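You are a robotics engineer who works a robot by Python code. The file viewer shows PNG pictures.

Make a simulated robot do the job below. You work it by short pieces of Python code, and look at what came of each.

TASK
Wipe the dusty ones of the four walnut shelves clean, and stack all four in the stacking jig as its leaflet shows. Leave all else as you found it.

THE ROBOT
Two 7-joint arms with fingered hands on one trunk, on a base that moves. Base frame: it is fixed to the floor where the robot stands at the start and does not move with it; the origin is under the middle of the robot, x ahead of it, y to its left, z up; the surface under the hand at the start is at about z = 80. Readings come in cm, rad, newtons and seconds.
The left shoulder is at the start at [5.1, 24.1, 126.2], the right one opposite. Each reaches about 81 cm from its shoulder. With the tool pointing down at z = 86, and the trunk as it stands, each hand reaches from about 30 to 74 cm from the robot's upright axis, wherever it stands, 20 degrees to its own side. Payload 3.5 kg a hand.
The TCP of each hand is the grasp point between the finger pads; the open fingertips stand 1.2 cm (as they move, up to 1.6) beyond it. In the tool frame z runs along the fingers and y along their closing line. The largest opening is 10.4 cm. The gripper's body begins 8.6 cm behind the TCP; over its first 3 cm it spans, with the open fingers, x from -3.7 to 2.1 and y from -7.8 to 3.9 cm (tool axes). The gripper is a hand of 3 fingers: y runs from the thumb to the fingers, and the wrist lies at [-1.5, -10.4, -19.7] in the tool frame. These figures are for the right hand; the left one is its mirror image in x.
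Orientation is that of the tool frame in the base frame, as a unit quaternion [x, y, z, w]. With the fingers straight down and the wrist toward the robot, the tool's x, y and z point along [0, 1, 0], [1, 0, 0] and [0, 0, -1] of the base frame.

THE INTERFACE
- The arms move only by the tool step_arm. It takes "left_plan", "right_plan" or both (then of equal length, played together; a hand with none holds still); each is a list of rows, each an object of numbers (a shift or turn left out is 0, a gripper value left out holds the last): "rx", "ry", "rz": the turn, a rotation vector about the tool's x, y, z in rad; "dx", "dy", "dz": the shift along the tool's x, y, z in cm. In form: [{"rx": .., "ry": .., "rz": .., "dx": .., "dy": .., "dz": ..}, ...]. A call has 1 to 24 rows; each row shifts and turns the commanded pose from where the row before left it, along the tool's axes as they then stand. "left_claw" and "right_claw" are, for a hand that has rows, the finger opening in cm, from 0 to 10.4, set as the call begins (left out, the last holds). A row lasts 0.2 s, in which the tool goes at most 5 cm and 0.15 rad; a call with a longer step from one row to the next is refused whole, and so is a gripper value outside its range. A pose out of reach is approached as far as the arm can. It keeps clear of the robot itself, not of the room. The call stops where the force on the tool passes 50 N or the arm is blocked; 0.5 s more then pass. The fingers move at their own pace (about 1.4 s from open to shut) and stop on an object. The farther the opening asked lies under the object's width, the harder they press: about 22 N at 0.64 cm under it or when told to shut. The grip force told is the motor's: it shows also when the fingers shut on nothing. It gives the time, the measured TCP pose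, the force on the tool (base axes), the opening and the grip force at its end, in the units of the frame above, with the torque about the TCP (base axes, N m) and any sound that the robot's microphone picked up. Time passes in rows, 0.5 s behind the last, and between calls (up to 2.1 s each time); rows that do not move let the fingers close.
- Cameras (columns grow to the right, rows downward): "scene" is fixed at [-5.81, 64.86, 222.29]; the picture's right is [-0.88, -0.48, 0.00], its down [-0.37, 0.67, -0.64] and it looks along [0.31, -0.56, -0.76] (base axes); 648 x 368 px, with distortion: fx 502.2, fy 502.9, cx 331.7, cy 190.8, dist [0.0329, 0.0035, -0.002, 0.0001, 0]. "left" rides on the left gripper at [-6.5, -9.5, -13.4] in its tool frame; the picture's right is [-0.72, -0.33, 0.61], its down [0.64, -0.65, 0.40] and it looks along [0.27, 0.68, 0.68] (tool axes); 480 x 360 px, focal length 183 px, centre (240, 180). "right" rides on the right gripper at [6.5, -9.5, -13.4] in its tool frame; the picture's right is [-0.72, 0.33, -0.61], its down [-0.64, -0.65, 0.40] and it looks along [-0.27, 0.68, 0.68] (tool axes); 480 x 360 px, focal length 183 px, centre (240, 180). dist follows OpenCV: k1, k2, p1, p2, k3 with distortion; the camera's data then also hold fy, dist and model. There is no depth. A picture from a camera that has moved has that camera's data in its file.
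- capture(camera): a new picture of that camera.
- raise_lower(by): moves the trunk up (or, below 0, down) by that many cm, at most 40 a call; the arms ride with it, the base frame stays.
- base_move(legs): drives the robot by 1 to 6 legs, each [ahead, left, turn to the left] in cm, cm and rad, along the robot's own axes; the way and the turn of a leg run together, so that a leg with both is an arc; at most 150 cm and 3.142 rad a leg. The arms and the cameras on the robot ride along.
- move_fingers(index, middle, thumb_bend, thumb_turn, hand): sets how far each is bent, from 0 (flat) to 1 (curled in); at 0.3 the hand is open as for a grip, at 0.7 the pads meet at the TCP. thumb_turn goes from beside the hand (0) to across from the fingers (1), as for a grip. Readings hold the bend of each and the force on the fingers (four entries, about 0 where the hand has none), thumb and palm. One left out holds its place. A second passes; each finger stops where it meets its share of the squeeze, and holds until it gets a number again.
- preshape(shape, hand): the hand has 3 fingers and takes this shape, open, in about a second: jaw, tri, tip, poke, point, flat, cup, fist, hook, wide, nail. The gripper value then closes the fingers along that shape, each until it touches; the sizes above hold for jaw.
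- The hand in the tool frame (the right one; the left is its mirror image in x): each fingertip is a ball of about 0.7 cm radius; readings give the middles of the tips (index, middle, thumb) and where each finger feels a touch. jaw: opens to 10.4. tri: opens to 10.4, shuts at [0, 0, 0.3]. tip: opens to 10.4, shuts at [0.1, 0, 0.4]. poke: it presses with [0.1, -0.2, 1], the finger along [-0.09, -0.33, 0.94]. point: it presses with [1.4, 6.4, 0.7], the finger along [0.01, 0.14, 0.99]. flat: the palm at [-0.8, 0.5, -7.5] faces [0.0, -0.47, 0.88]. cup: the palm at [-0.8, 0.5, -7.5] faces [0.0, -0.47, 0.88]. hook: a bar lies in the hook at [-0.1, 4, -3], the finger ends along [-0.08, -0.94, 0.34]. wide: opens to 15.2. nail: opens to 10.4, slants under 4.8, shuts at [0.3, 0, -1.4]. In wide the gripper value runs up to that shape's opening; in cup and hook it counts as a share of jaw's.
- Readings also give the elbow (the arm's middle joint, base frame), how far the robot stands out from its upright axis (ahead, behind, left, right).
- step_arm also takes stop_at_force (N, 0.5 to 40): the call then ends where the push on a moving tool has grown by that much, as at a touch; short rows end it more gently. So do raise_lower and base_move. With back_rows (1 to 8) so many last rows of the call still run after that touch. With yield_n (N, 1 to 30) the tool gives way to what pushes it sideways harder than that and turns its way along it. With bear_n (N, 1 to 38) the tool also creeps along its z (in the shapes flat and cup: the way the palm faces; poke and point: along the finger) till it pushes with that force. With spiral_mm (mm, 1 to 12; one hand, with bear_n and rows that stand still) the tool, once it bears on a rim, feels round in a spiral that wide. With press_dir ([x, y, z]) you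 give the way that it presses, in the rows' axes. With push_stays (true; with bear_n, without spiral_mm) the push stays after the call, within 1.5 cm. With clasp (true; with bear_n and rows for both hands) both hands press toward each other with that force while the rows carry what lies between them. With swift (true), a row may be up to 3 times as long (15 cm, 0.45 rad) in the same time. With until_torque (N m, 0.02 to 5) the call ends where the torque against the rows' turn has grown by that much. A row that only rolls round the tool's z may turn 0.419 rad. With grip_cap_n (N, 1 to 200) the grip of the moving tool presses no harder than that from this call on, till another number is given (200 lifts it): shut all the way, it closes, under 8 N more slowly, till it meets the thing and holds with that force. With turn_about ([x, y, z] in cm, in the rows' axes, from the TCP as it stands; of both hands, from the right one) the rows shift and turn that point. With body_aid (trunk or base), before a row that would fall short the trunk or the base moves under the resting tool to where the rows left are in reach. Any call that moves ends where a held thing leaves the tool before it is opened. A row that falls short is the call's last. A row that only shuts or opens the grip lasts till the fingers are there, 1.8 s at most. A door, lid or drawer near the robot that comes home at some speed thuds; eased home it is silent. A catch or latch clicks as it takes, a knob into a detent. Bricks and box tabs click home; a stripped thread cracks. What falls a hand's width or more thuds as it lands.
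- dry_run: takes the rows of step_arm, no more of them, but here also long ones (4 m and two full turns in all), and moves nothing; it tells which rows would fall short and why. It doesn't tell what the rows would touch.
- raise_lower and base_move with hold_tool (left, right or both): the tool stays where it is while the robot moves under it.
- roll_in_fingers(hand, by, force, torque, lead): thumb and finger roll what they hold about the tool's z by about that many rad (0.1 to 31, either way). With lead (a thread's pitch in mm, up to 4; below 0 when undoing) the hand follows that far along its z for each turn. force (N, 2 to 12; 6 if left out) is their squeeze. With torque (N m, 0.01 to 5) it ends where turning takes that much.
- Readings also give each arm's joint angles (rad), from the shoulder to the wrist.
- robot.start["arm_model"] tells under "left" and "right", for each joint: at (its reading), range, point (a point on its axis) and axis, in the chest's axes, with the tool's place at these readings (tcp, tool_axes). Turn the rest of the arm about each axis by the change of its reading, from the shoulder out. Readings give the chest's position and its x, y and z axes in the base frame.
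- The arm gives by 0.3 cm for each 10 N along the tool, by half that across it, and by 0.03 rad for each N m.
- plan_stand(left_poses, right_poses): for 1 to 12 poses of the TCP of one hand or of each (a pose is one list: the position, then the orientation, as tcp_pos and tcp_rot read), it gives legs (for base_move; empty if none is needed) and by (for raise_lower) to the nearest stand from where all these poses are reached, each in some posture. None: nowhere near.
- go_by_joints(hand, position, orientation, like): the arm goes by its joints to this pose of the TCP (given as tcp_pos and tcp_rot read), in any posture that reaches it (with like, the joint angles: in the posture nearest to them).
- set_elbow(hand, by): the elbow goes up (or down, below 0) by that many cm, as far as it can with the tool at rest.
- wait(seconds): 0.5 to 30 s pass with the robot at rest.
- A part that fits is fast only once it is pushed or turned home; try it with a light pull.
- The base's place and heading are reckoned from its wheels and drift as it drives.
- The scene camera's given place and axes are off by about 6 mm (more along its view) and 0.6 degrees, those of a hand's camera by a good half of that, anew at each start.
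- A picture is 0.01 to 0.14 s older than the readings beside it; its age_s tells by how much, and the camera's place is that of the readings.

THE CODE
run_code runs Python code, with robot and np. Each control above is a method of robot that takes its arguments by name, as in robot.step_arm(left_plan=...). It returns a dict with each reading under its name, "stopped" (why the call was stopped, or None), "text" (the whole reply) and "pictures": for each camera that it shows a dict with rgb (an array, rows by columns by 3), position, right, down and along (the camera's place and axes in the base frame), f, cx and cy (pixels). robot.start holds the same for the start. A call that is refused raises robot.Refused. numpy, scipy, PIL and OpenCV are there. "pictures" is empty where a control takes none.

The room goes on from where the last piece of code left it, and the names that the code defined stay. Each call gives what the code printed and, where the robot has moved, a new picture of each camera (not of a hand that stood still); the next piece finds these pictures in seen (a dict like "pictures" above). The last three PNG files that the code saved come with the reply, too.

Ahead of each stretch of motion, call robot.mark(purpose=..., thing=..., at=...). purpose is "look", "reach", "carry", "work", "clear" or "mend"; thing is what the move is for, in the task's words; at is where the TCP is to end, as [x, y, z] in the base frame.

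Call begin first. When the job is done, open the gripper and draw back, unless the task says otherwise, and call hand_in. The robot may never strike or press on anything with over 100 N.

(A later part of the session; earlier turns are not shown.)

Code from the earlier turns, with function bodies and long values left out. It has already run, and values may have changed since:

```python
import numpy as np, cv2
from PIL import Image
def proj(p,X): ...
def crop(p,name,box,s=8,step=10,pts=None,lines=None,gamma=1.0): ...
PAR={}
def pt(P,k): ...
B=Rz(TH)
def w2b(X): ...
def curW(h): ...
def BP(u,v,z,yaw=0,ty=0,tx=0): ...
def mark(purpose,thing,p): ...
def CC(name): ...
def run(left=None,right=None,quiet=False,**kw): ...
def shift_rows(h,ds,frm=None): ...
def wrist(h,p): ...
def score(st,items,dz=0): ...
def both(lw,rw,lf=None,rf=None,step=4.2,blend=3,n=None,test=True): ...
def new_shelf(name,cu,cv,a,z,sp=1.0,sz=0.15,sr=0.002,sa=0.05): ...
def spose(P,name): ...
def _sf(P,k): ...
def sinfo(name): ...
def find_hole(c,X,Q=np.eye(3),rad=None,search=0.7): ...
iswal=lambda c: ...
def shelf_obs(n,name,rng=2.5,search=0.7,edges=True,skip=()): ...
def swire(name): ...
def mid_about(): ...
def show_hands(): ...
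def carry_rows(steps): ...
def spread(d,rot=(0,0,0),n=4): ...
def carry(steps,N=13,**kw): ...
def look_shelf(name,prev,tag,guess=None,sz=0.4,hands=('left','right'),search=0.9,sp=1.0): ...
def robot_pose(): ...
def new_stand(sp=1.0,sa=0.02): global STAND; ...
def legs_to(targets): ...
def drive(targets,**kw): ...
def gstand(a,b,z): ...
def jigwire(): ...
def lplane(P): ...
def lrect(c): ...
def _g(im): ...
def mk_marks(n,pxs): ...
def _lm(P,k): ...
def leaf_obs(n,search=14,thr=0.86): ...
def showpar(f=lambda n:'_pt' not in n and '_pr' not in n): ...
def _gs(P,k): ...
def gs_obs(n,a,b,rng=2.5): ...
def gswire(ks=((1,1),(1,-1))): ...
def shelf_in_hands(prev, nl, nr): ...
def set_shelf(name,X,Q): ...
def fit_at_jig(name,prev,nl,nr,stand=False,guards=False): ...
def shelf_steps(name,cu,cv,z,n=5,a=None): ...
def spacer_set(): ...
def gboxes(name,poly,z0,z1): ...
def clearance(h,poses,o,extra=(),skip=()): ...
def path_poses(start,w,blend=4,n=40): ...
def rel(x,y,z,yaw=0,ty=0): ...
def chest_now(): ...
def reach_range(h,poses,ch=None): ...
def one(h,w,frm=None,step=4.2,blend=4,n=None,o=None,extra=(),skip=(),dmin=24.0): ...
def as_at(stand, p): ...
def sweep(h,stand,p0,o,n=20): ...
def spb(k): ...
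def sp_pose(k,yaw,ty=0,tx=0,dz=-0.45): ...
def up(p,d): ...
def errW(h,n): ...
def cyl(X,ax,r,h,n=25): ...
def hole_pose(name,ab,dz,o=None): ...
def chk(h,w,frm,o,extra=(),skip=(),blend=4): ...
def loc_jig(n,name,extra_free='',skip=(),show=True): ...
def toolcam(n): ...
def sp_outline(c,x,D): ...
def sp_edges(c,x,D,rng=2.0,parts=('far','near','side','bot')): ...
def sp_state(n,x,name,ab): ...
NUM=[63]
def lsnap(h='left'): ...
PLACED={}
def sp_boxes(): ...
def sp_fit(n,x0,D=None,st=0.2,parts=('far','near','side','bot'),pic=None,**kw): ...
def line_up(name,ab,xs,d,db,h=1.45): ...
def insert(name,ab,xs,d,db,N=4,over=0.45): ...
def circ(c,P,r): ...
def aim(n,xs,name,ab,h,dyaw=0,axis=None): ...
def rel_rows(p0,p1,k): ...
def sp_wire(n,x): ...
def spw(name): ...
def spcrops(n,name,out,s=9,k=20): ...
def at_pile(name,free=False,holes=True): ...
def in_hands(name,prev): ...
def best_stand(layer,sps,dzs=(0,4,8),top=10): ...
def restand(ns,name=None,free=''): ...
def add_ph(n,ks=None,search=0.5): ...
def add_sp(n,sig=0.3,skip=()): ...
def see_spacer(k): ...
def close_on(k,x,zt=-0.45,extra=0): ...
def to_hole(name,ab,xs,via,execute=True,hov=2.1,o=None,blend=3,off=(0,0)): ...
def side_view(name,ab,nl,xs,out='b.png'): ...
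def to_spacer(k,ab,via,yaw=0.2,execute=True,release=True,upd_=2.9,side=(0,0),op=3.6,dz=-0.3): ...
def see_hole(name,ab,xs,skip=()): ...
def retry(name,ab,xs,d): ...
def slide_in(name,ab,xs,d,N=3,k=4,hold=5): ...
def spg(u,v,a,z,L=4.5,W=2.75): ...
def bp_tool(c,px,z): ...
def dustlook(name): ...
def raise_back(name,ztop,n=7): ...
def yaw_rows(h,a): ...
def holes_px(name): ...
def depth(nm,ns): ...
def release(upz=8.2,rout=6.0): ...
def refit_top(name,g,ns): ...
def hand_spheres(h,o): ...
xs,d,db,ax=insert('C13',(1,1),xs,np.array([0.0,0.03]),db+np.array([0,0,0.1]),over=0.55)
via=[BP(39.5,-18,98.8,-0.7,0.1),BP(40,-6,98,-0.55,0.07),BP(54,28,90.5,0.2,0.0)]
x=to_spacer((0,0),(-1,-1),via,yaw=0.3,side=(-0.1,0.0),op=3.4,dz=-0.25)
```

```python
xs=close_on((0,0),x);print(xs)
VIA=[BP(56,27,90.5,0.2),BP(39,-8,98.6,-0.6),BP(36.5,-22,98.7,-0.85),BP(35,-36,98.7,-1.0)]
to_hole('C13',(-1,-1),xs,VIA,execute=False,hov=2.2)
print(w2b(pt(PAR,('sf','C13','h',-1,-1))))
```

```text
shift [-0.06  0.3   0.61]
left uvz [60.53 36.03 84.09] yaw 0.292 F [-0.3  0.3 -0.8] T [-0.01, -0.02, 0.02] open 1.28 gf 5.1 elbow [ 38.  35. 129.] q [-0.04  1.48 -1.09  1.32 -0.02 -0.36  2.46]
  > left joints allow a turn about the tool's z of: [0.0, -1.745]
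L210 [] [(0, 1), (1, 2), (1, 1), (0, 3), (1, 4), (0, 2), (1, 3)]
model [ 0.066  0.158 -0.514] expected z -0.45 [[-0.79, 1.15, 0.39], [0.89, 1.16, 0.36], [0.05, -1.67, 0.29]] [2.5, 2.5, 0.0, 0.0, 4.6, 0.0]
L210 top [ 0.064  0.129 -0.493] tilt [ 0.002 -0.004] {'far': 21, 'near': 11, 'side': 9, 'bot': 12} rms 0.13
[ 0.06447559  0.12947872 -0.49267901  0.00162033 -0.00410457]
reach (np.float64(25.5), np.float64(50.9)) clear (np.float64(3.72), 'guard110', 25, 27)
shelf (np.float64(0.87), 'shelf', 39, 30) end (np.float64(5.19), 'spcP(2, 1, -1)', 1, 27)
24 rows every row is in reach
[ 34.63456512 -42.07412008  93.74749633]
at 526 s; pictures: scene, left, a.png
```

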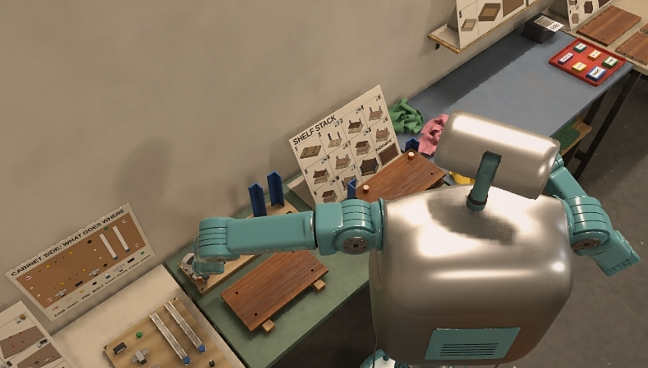

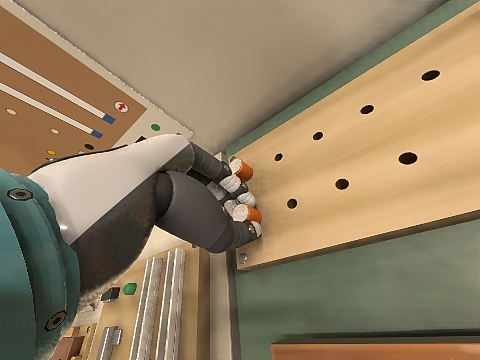

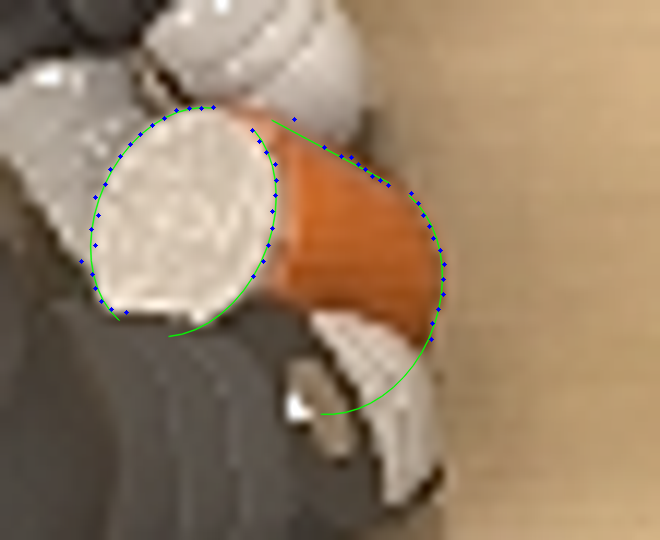

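```python
xs,d,db,ax=to_hole('C13',(-1,-1),xs,VIA,hov=2.2)
```

```text
reach (np.float64(25.5), np.float64(50.9)) clear (np.float64(3.72), 'guard110', 25, 27)
shelf (np.float64(0.87), 'shelf', 39, 30) end (np.float64(5.19), 'spcP(2, 1, -1)', 1, 27)
24 rows every row is in reach
left uvz [ 35.14 -42.33  97.19] yaw -0.996 F [-0.9 -0.1  0. ] T [0.0, -0.01, 0.01] open 1.32 gf 6.2 elbow [ 33.  -5. 116.] q [ 0.94 -0.03 -1.11  1.18  0.32 -1.2   0.8 ]
  > left joints allow a turn about the tool's z of: [1.222, -0.873]
L211 2 [(-1, -1, 0.42, 0.01)] [0, 0] tcp [ 35.08 -42.25  97.18]
rms 0.174 9
  tcp [ 35.03 -42.26  97.24]
L211 top [ 0.096  0.169 -0.493] tilt [-0.016 -0.041] {'far': 2, 'near': 3, 'side': 8, 'bot': 9} rms 0.09
[[-0.88, 1.07, 0.38], [0.91, 1.18, 0.32], [0.17, -1.68, 0.31]] [1.7, 3.4, 0.0, 0.0, 4.8, 0.0]
  seen hole offset [-0.003 -0.028  0.   ]
  hole-tip (uvz) [-0.466  0.191 -0.892] hole-bottom [-0.496  0.216 -1.791] axis [-0.033  0.028 -0.999]
at 531 s; pictures: scene, left, a.png
```

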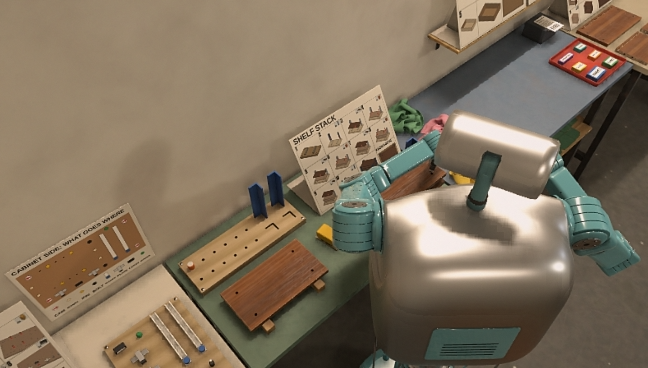

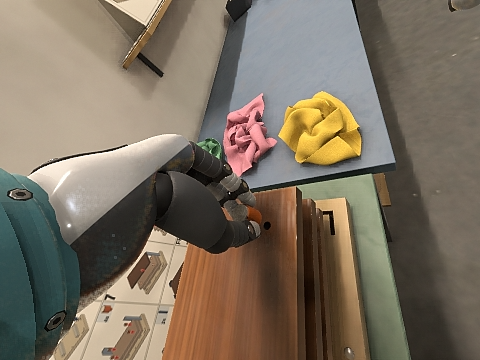

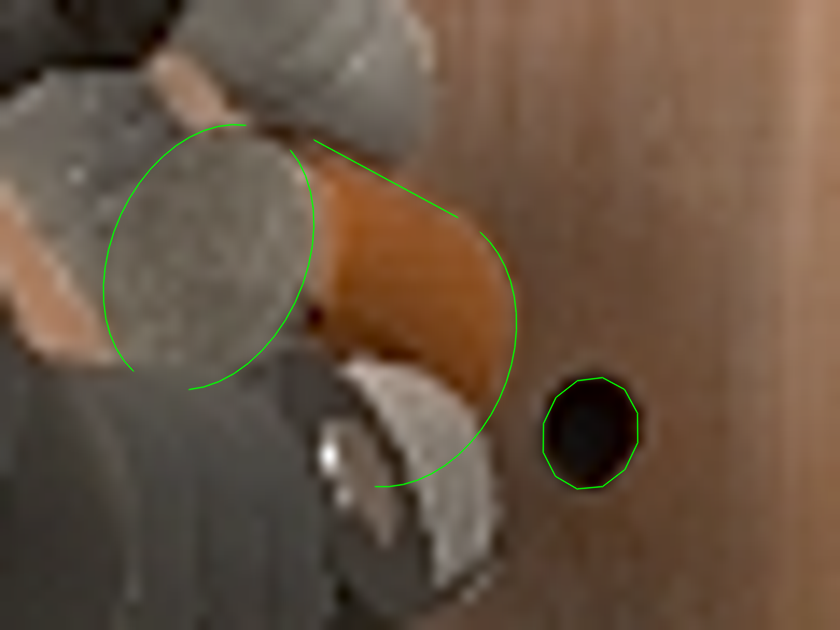

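```python
side_view('C13',(-1,-1),'L211',xs)
```

```text
rms 0.094 2
R212 2 [] [0, 0] tcp [ 15.83 -48.11 101.82]
at 531 s; pictures: b.png
```

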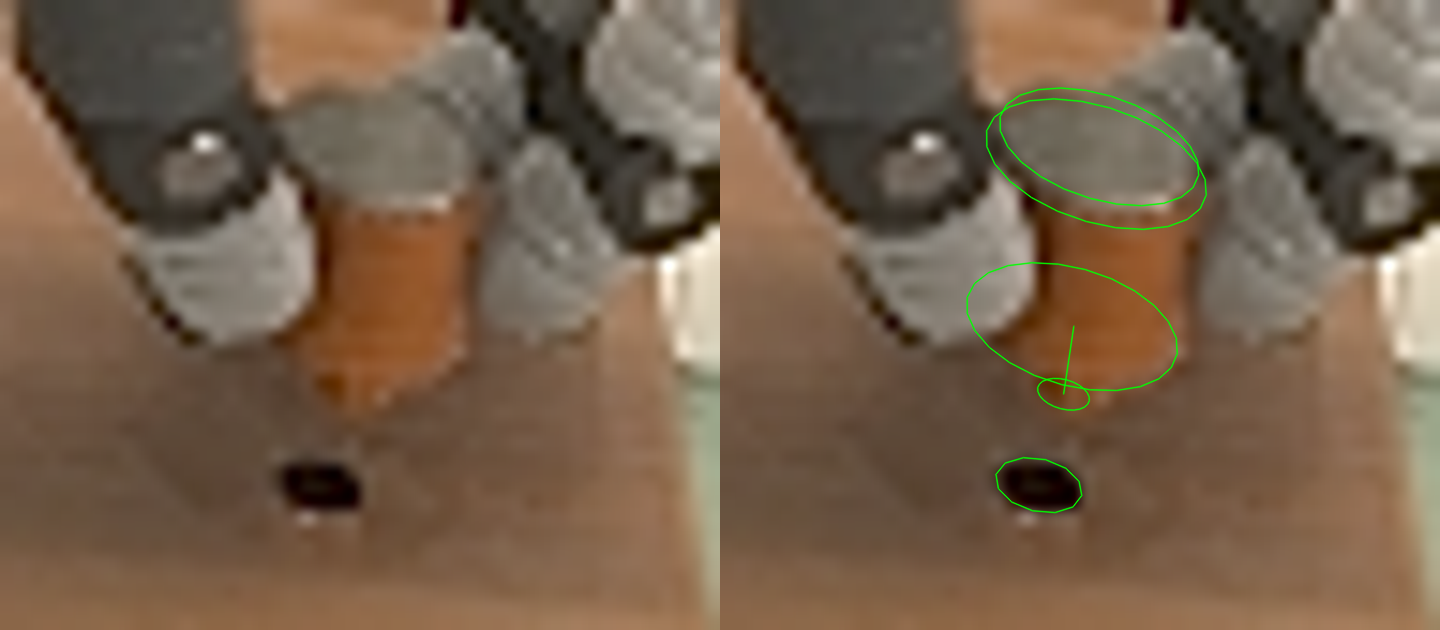

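```python
xs=np.array([0.07,0.135,-0.493,0.0,-0.005])
xs2,d,db,ax=line_up('C13',(-1,-1),xs,np.array([-0.52,0.27]),db,h=1.35)
side_view('C13',(-1,-1),'L%d'%NUM[0],xs)
print(sp_state('L213',xs,'C13',(-1,-1)))
```

```text
left uvz [ 34.65 -41.93  96.91] yaw -0.994 F [-0.4  0.5  0.1] T [0.0, 0.01, -0.02] open 1.4 gf 5.6 elbow [ 33.  -5. 116.] q [ 0.92 -0.02 -1.12  1.21  0.3  -1.21  0.81]
  > left joints allow a turn about the tool's z of: [1.222, -0.873]
L213 2 [] [0, 0] tcp [ 34.61 -41.94  96.82]
rms 0.16 8
  tcp [ 34.54 -42.01  96.9 ]
L213 top [ 0.055  0.149 -0.493] tilt [ 0.033 -0.038] {'far': 7, 'near': 6, 'side': 13, 'bot': 12} rms 0.09
[[-0.88, 1.07, 0.38], [0.89, 1.19, 0.3], [0.17, -1.68, 0.31]] [1.7, 3.3, 0.0, 0.1, 4.4, 0.0]
  hole-tip (uvz) [-0.062 -0.124 -0.551] hole-bottom [-0.054 -0.08  -1.45 ] axis [ 0.009  0.048 -0.999]
rms 0.78 2
   R214 ('lm', 16) [-1.3 -0.6]
R214 2 [] [0, 0] tcp [ 15.89 -48.11 101.82]
  hole-tip (uvz) [-0.039 -0.003 -0.547] hole-bottom [-0.039 -0.001 -1.447] axis [-0.     0.003 -1.   ]
(array([-0.03862778, -0.00315397, -0.54711365]), array([-0.0388917 , -0.00061911, -1.44711004]), array([ 0.00061868,  0.00276333, -0.99999599]))
at 532 s; pictures: scene, left, a.png, b.png
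```

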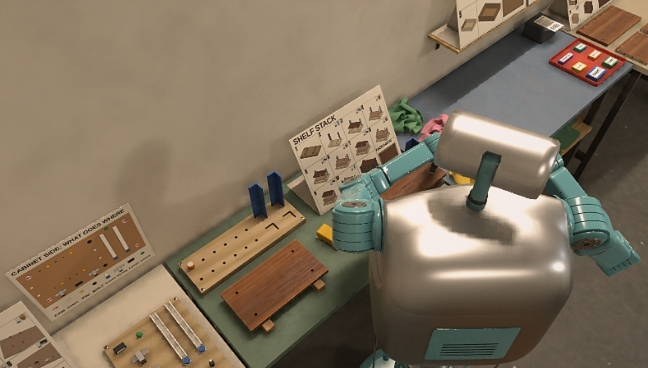

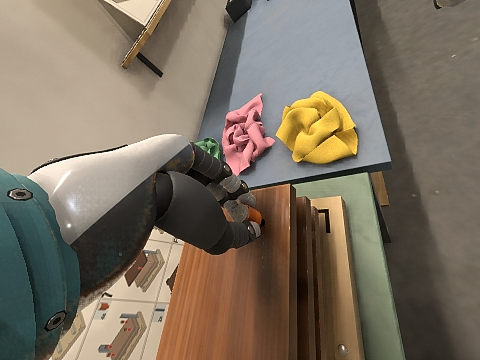

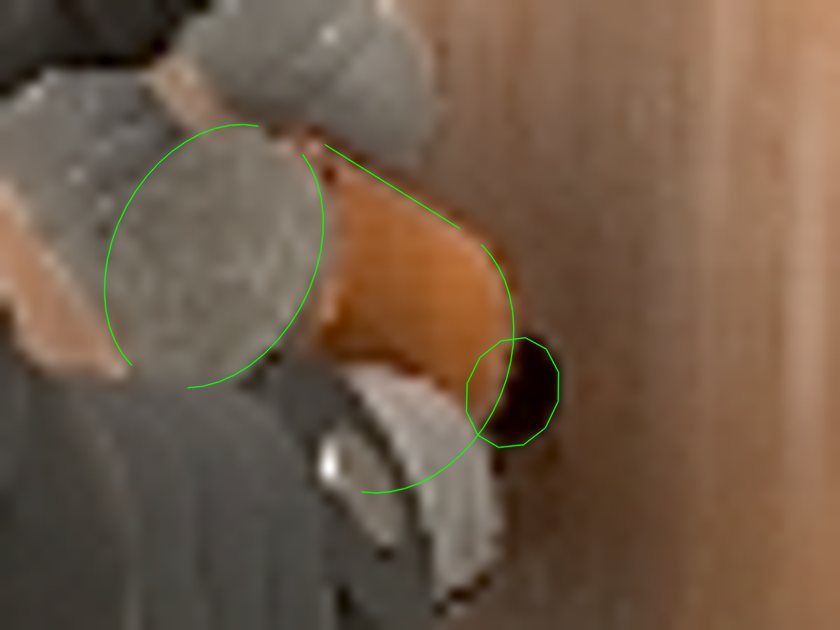

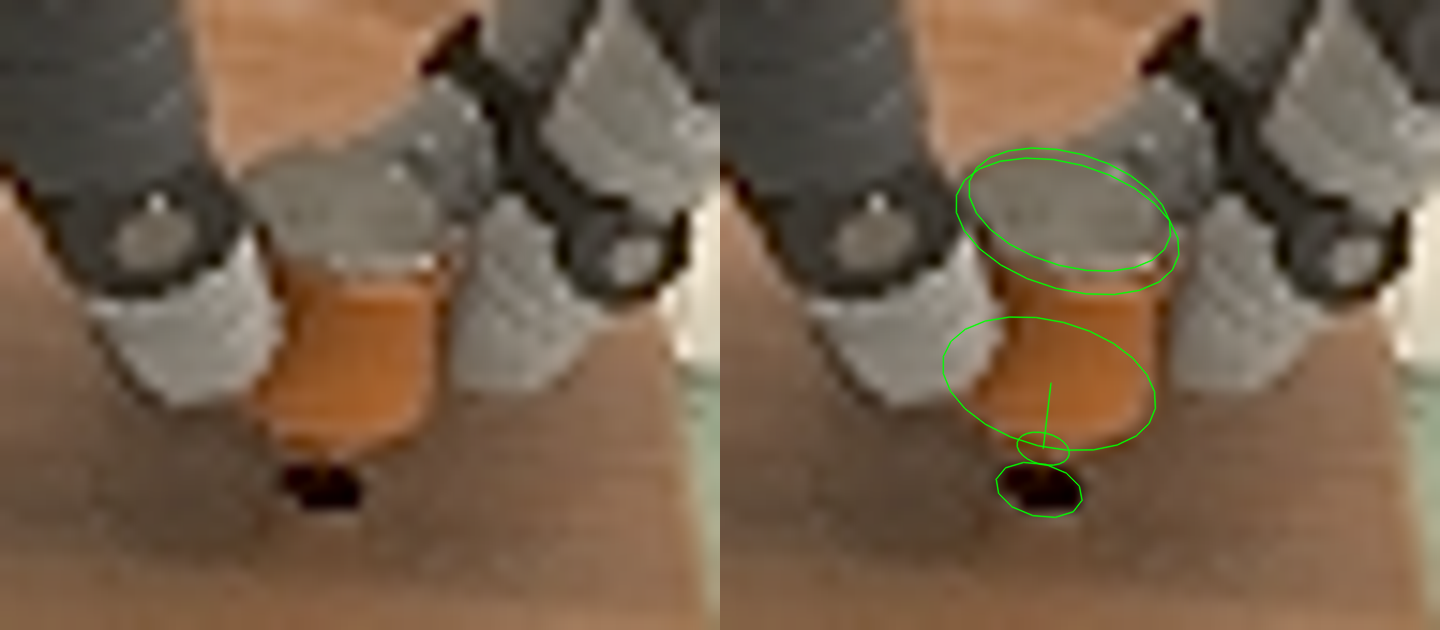

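```python
xs2,d,db,ax=insert('C13',(-1,-1),xs,np.array([-0.04,-0.03]),db,over=0.55)
side_view('C13',(-1,-1),'L%d'%NUM[0],xs)
```

```text
STOPPED: stopped in row 5 (left hand): the force on the tool changed by as much as was asked; the commanded pose now lies on the row's line, as far along as the tool got
left uvz [ 34.38 -42.    96.43] yaw -0.992 F [-0.3 -1.   0.4] T [-0.02, -0.05, -0.01] open 1.21 gf 8.1 elbow [ 33.  -5. 116.] q [ 0.92 -0.03 -1.12  1.19  0.29 -1.19  0.81]
  > left joints allow a turn about the tool's z of: [1.222, -0.873]
  > stopped in row 5 (left hand): the force on the tool changed by as much as was asked; the commanded pose now lies on the row's line, as far along as the tool got
L215 2 [] [0, 0] tcp [ 34.38 -42.1   96.31]
rms 0.188 8
  tcp [ 34.4  -42.11  96.3 ]
L215 top [ 0.018  0.123 -0.493] tilt [ 0.069 -0.018] {'far': 4, 'near': 4, 'side': 13, 'bot': 11} rms 0.08
[[-0.88, 1.07, 0.38], [0.89, 1.19, 0.3], [0.01, -1.59, 0.26]] [2.9, 4.8, 0.0, 0.1, 6.3, 0.0]
  hole-tip (uvz) [-0.005 -0.031  0.042] hole-bottom [ 0.04   0.016 -0.856] axis [ 0.051  0.052 -0.997]
rms 0.013 1
R216 1 [] [0, 0] tcp [ 15.83 -48.09 101.83]
at 533 s; pictures: scene, left, a.png, b.png
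```

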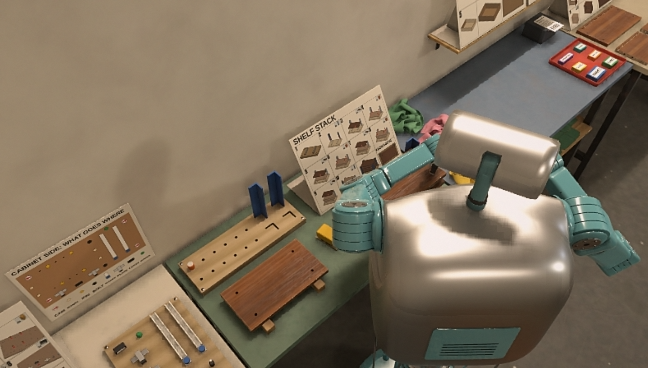

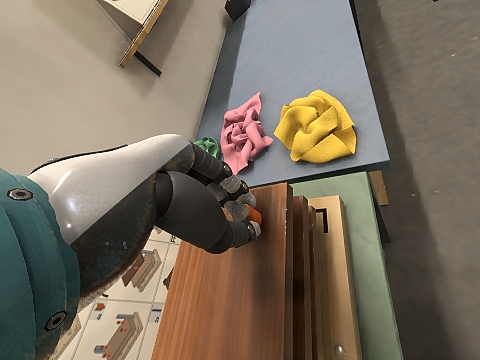

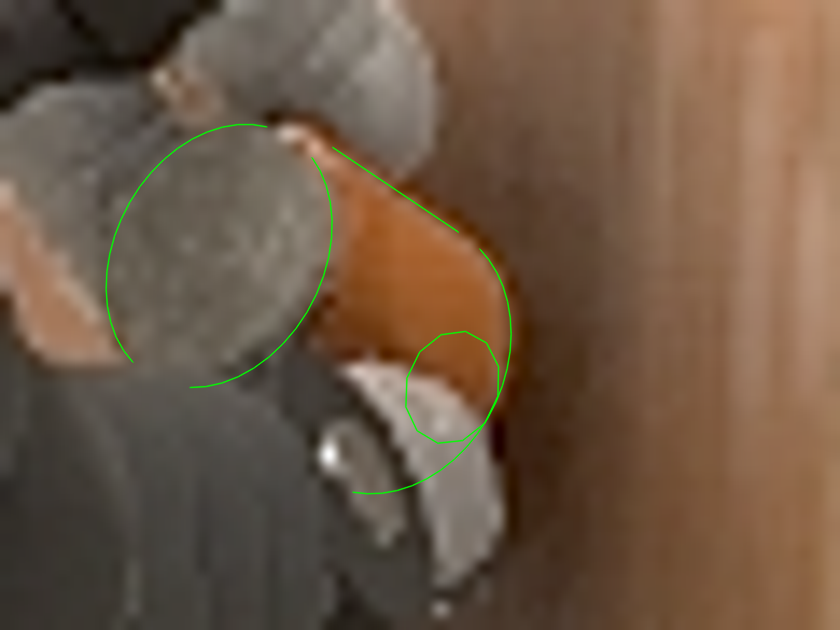

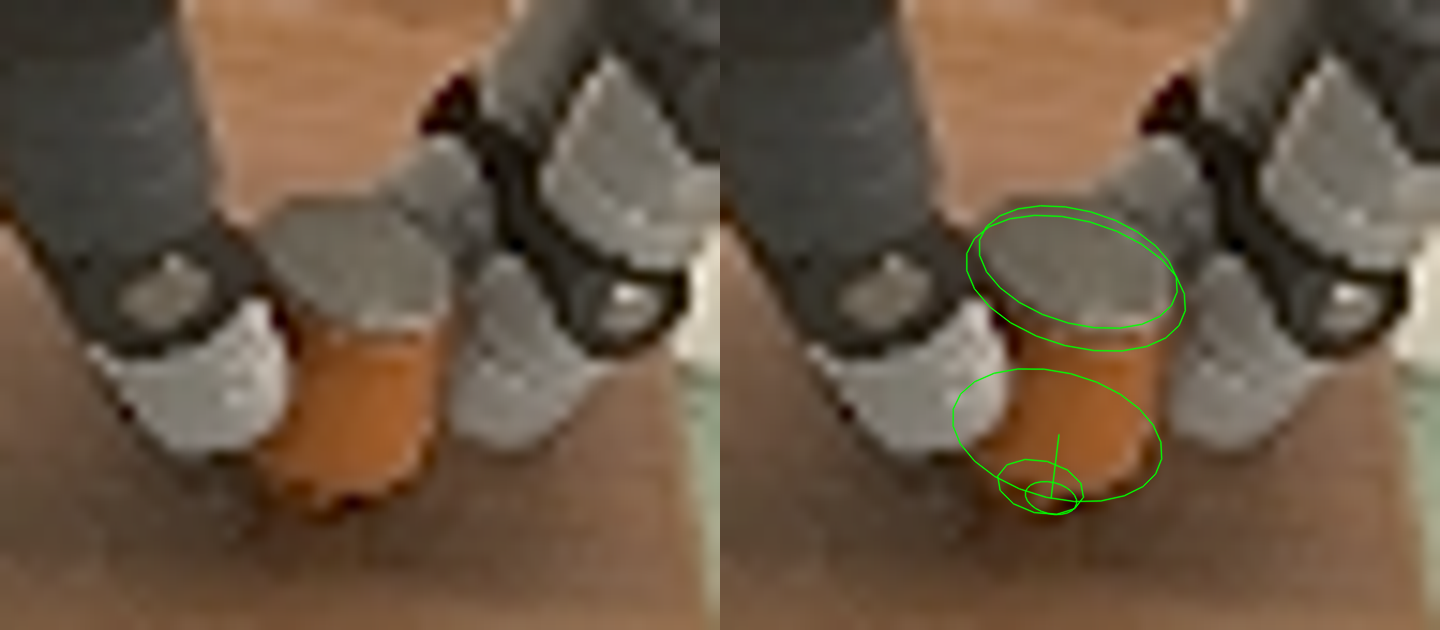

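```python
c=CC('R216');H=pt(PAR,('sf','C13','h',-1,-1));print(w2b(c['position']).round(1),((H-c['position'])@B).round(2))
q=proj(c,H)[0];print(q)
for dd in[(0.2,0),(0,0.2)]: print(dd,(proj(c,H+B@np.array([*dd,0]))[0]-q)*15)
a=crop(c,None,(int(q[0])-10,int(q[1])-10,int(q[0])+11,int(q[1])+8),s=34,step=0,gamma=0.55)
b=crop(CC('R212'),None,(int(q[0])-10,int(q[1])-10,int(q[0])+11,int(q[1])+8),s=34,step=0,gamma=0.55)
Image.fromarray(np.hstack([a,b])).save('b.png')
```

```text
[  9.7 -39.1 116.3] [ 24.89  -2.96 -22.56]
[150.38904593 133.45087487]
(0.2, 0) [ -1.02526149 -12.88659197]
(0, 0.2) [-20.680822    -2.51635492]
at 533 s; pictures: b.png
```

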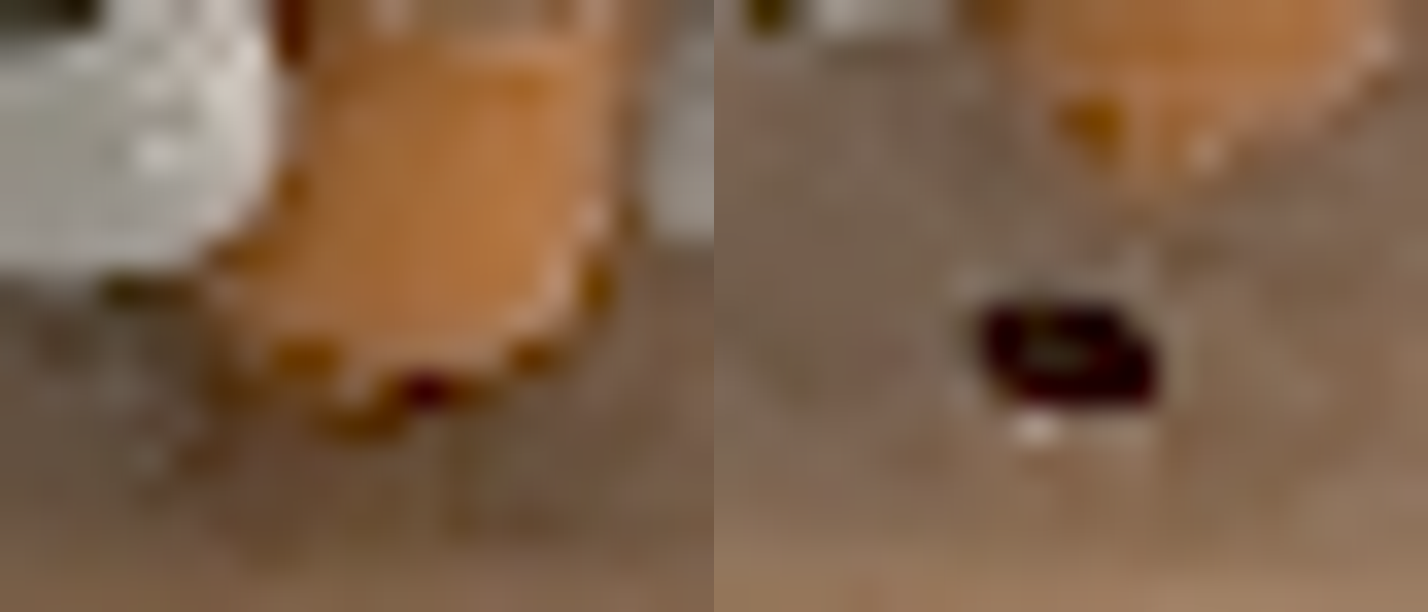

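```python
mark('mend','spacer',up(curW('left'),-0.9))
xs2,d,db,ax=slide_in('C13',(-1,-1),xs,(0.22,-0.06))
side_view('C13',(-1,-1),'L%d'%NUM[0],xs)
```

```text
left uvz [ 34.61 -42.06  96.36] yaw -0.992 F [-0.2 -1.   3.6] T [0.01, -0.01, 0.0] open 1.33 gf 8.1 elbow [ 33.  -5. 116.] q [ 0.92 -0.03 -1.12  1.19  0.3  -1.19  0.81]
  > left joints allow a turn about the tool's z of: [1.222, -0.873]
L217 2 [] [0, 0] tcp [ 34.63 -42.09  96.24]
rms 0.175 8
  tcp [ 34.6  -42.09  96.26]
L217 top [ 0.032  0.207 -0.493] tilt [ 0.054 -0.025] {'far': 6, 'near': 6, 'side': 14, 'bot': 11} rms 0.11
[[-0.88, 1.07, 0.38], [0.89, 1.19, 0.3], [-0.02, -1.57, 0.21]] [3.5, 3.8, 0.0, 0.0, 7.3, 0.0]
  hole-tip (uvz) [-0.202  0.02   0.09 ] hole-bottom [-0.172  0.064 -0.808] axis [ 0.033  0.049 -0.998]
rms 0.016 1
R218 1 [] [0, 0] tcp [ 15.82 -48.11 101.84]
at 535 s; pictures: scene, a.png, b.png
```

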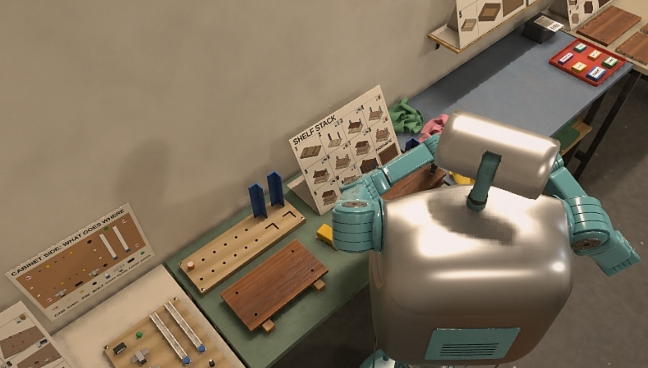

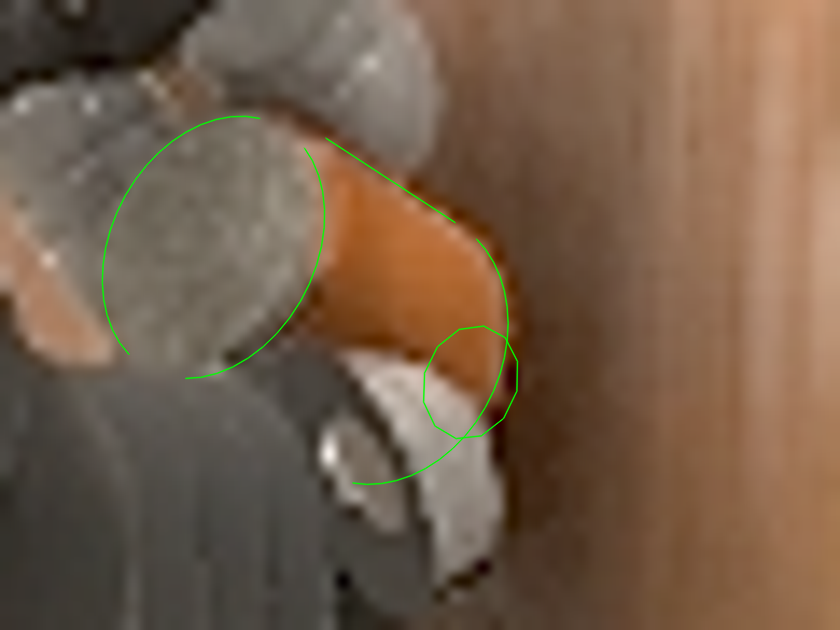

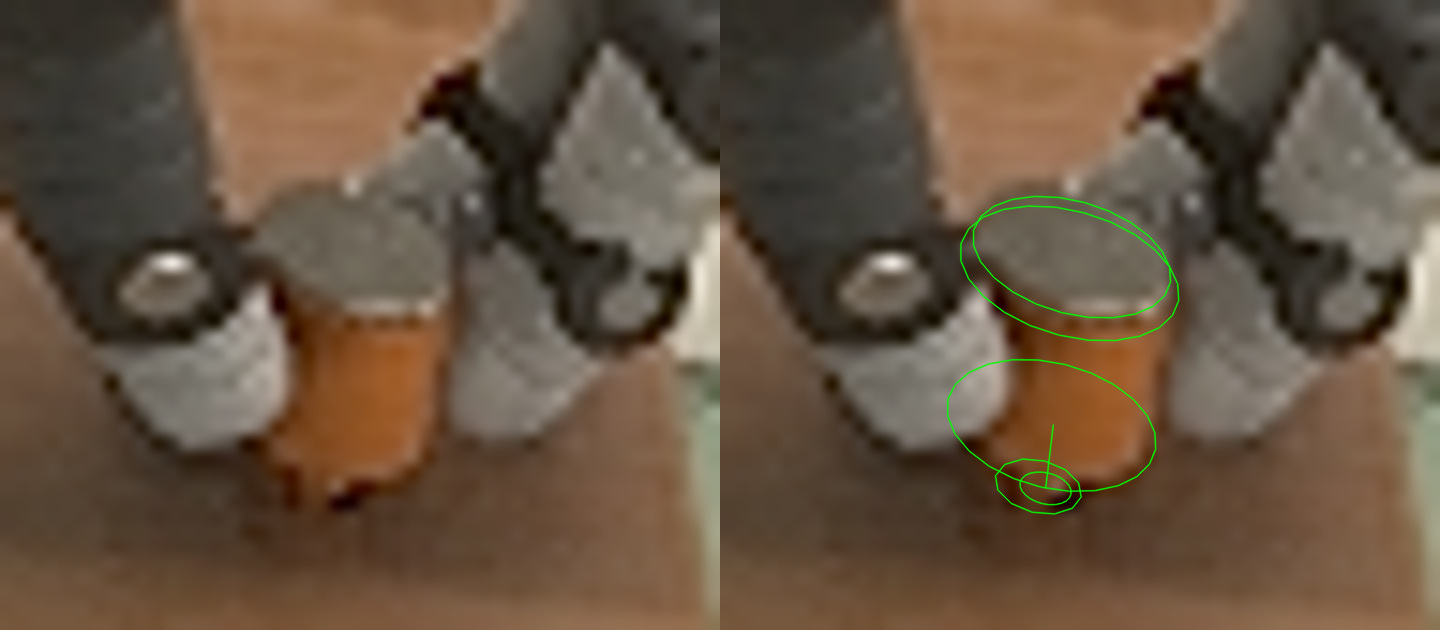

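```python
cs=[robot.capture(camera='right') for i in range(4)]
im=np.mean([np.asarray(c_['pictures']['right']['rgb'],float) for c_ in cs],0)
c=dict(CC('R218'));c['rgb']=im
box=(int(q[0])-10,int(q[1])-10,int(q[0])+11,int(q[1])+8)
a=crop(c,None,box,s=34,step=0,gamma=0.55)
b=crop(CC('R212'),None,box,s=34,step=0,gamma=0.55)
Image.fromarray(np.hstack([a,b])).save('b.png')
```

```text
at 535 s; pictures: b.png
```

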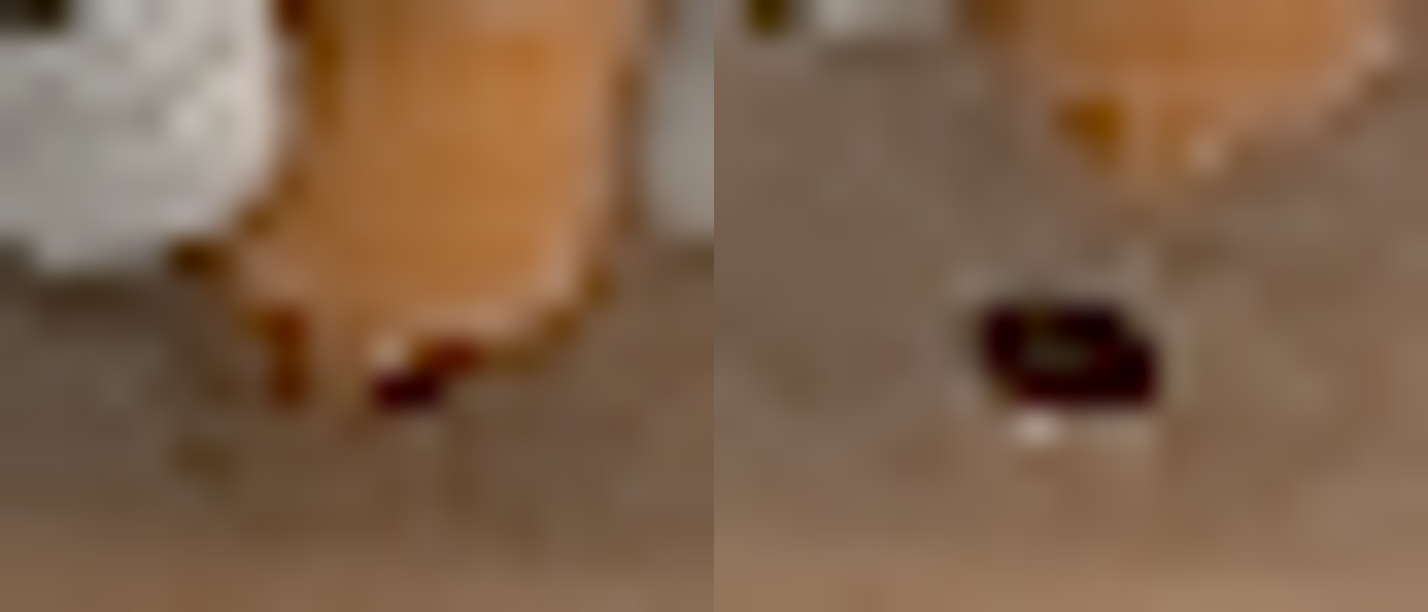

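```python
xs2,d,db,ax=slide_in('C13',(-1,-1),xs,(0.03,-0.22))
side_view('C13',(-1,-1),'L%d'%NUM[0],xs)
```

```text
left uvz [ 34.82 -42.3   95.65] yaw -0.992 F [-0.8  0.1  0. ] T [-0.01, -0.01, 0.0] open 1.34 gf 5.5 elbow [ 32.  -5. 116.] q [ 0.91 -0.04 -1.12  1.16  0.29 -1.16  0.81]
  > left joints allow a turn about the tool's z of: [1.222, -0.873]
L219 2 [] [0, 0] tcp [ 34.75 -42.24  95.58]
rms 0.173 8
  tcp [ 34.67 -42.28  95.64]
L219 top [ 0.063  0.18  -0.493] tilt [ 0.053 -0.035] {'far': 11, 'near': 9, 'side': 14, 'bot': 11} rms 0.12
[[-0.88, 1.07, 0.38], [0.89, 1.19, 0.3], [0.07, -1.56, 0.22]] [1.9, 3.1, 0.0, 0.1, 4.0, 0.0]
  hole-tip (uvz) [-0.268  0.136  0.71 ] hole-bottom [-0.243  0.189 -0.188] axis [ 0.027  0.059 -0.998]
rms 0.031 1
R220 1 [] [0, 0] tcp [ 15.83 -48.11 101.81]
at 538 s; pictures: scene, left, a.png, b.png
```

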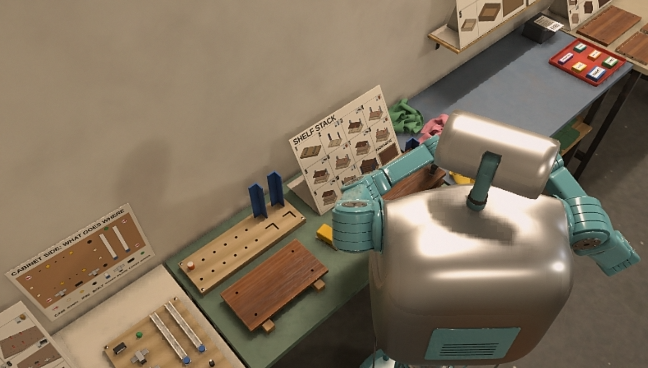

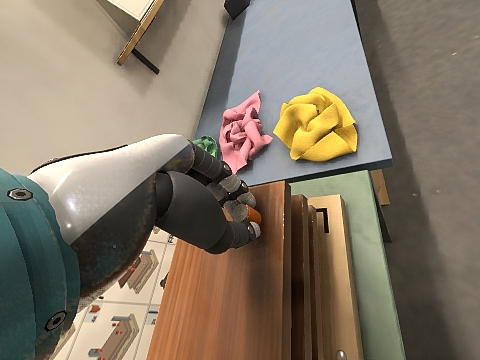

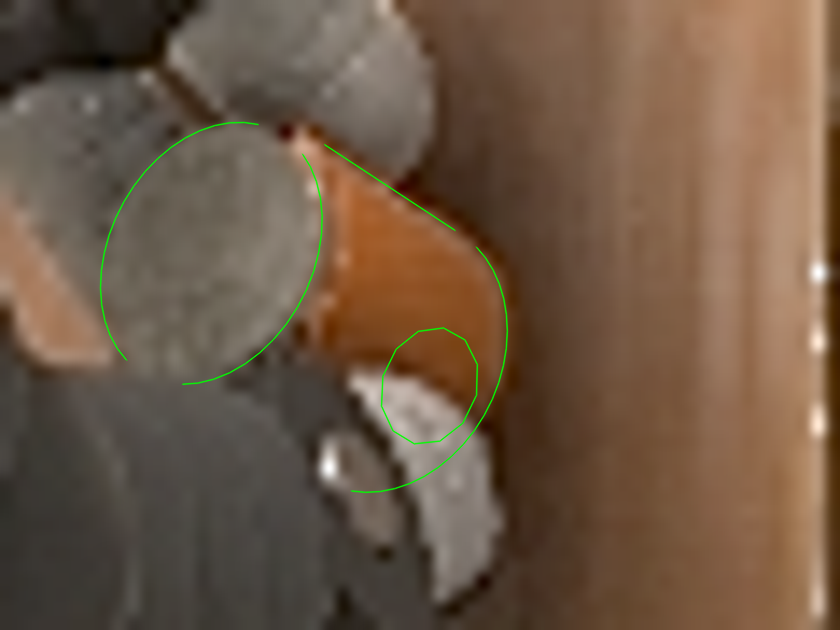

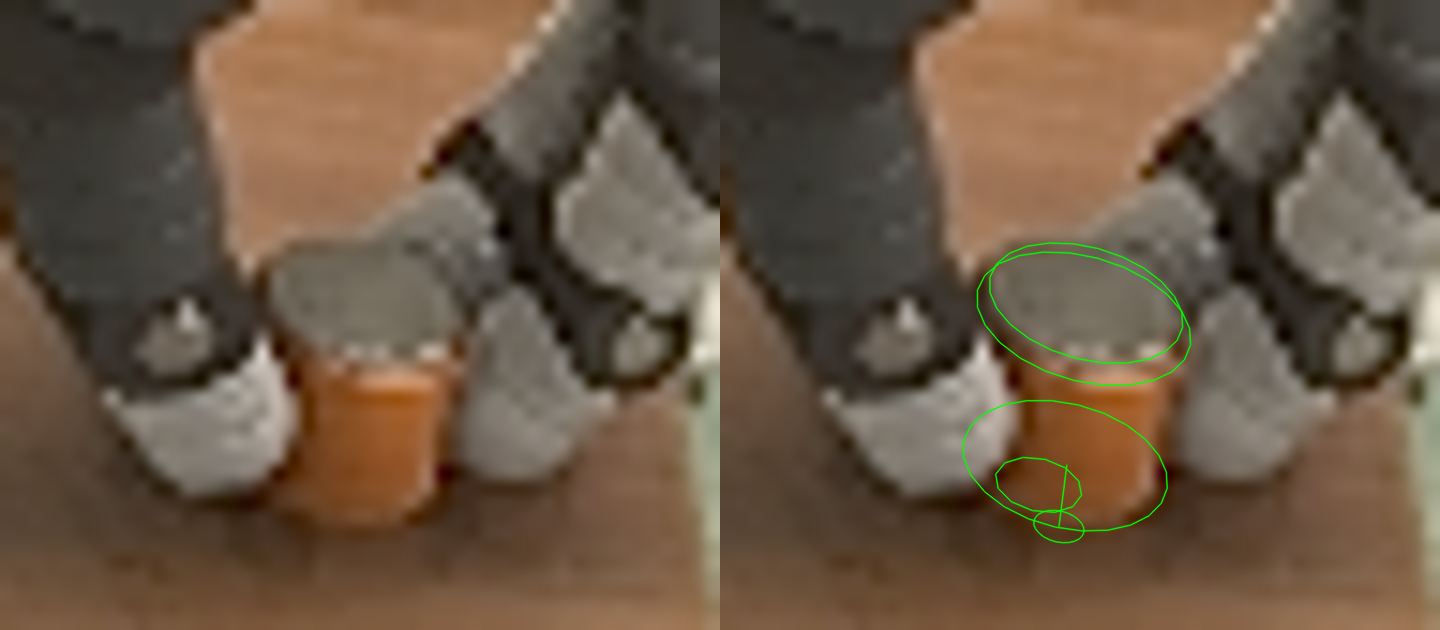

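```python
mark('work','spacer',up(curW('left'),-0.25))
r=run(left=shift_rows('left',[(-0.1,0.1,-0.12),(0,0,-0.18),(0,0,-0.18),(0,0,-0.15)]),stop_at_force=4)
xs2,d,db,ax=see_hole('C13',(-1,-1),xs,skip=((-1,-1),))
PLACED[(2,-1,-1)]=w2b(pt(PAR,('sf','C13','h',-1,-1)))
via=[BP(35.5,-34,98.8,-0.95),BP(37,-20,98.6,-0.8),BP(40,-6,98,-0.55),BP(57,30,90.5,0.2,0.0)]
to_spacer((1,0),(-1,1),via,yaw=0.3,side=(0.0,0.0),op=3.6,dz=-0.25,execute=False)
```

```text
STOPPED: stopped in row 4 (left hand): the force on the tool changed by as much as was asked; the commanded pose now lies on the row's line, as far along as the tool got
left uvz [ 34.67 -42.17  95.31] yaw -0.992 F [0.3 0.6 1.2] T [0.02, -0.01, 0.0] open 1.36 gf 8.5 elbow [ 33.  -5. 116.] q [ 0.94 -0.02 -1.18  1.15  0.33 -1.14  0.85]
  > left joints allow a turn about the tool's z of: [1.222, -0.873]
  > stopped in row 4 (left hand): the force on the tool changed by as much as was asked; the commanded pose now lies on the row's line, as far along as the tool got
L221 2 [] [0, 0] tcp [ 34.65 -42.16  95.29]
rms 0.177 8
  tcp [ 34.59 -42.19  95.33]
L221 top [ 0.124  0.211 -0.493] tilt [0.018 0.001] {'far': 12, 'near': 4, 'side': 13, 'bot': 9} rms 0.12
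[[-0.88, 1.07, 0.38], [0.89, 1.19, 0.3], [0.07, -1.56, 0.22]] [2.4, 3.9, 0.0, 0.0, 6.5, 0.0]
  hole-tip (uvz) [-0.227  0.197  1.024] hole-bottom [-0.211  0.205  0.125] axis [ 0.018  0.009 -1.   ]
start (np.float64(1.28), 'spcP(2, -1, -1)', 1, 0)
reach (np.float64(25.7), np.float64(52.0)) clear (np.float64(1.24), 'spc10', 38, 6)
down (np.float64(0.67), 'board', 4, 0)
30 rows every row is in reach
at 539 s; pictures: scene, left, a.png
```

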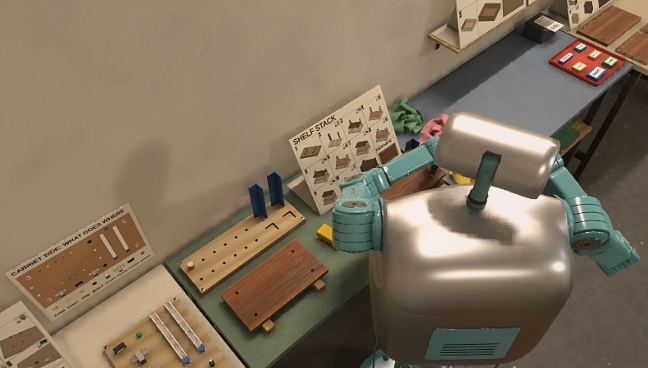

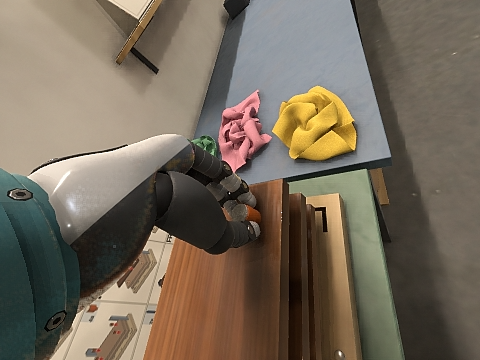

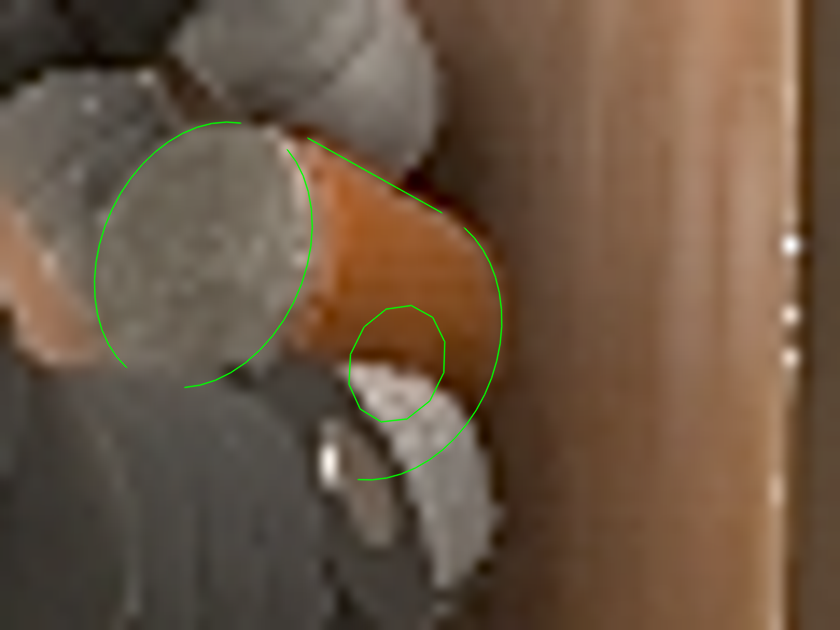

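```python
x=to_spacer((1,0),(-1,1),via,yaw=0.3,side=(0.0,0.0),op=3.6,dz=-0.25);print(x)
nr=lsnap('right');loc_jig(nr,'C13',skip=((-1,-1),(1,-1),(1,1)));spcrops(nr,'C13','b.png')
```

```text
start (np.float64(1.28), 'spcP(2, -1, -1)', 1, 0)
reach (np.float64(25.7), np.float64(52.0)) clear (np.float64(1.24), 'spc10', 38, 6)
down (np.float64(0.67), 'board', 4, 0)
30 rows every row is in reach
left uvz [65.93 35.91 84.22] yaw 0.294 F [ 0.2 -0.7 -1. ] T [0.02, -0.04, 0.02] open 3.58 gf 0.0 elbow [ 38.  34. 126.] q [ 0.12  1.36 -1.04  1.06  0.49 -0.27  1.81]
  > left joints allow a turn about the tool's z of: [0.698, -1.222]
L222 [(1, 0)] [(0, 1), (1, 2), (0, 0), (1, 1), (0, 2), (1, 3)]
L222 [(1, 0)] [(0, 1), (1, 2), (0, 0), (1, 1), (0, 2), (1, 3)]
rms 0.083 7
L222 top [ 0.089  0.437 -0.419] tilt [-0.004 -0.004] {'far': 21, 'near': 18, 'side': 9, 'bot': 20} rms 0.1
model [ 0.086  0.413 -0.419] tcp [65.68 35.66 84.15]
[ 0.08861053  0.43689989 -0.41940894 -0.00449573 -0.00449816]
rms 0.151 8
R223 6 [] [0, 14] tcp [ 15.8  -48.13 101.82]
at 547 s; pictures: scene, left, a.png, b.png
```

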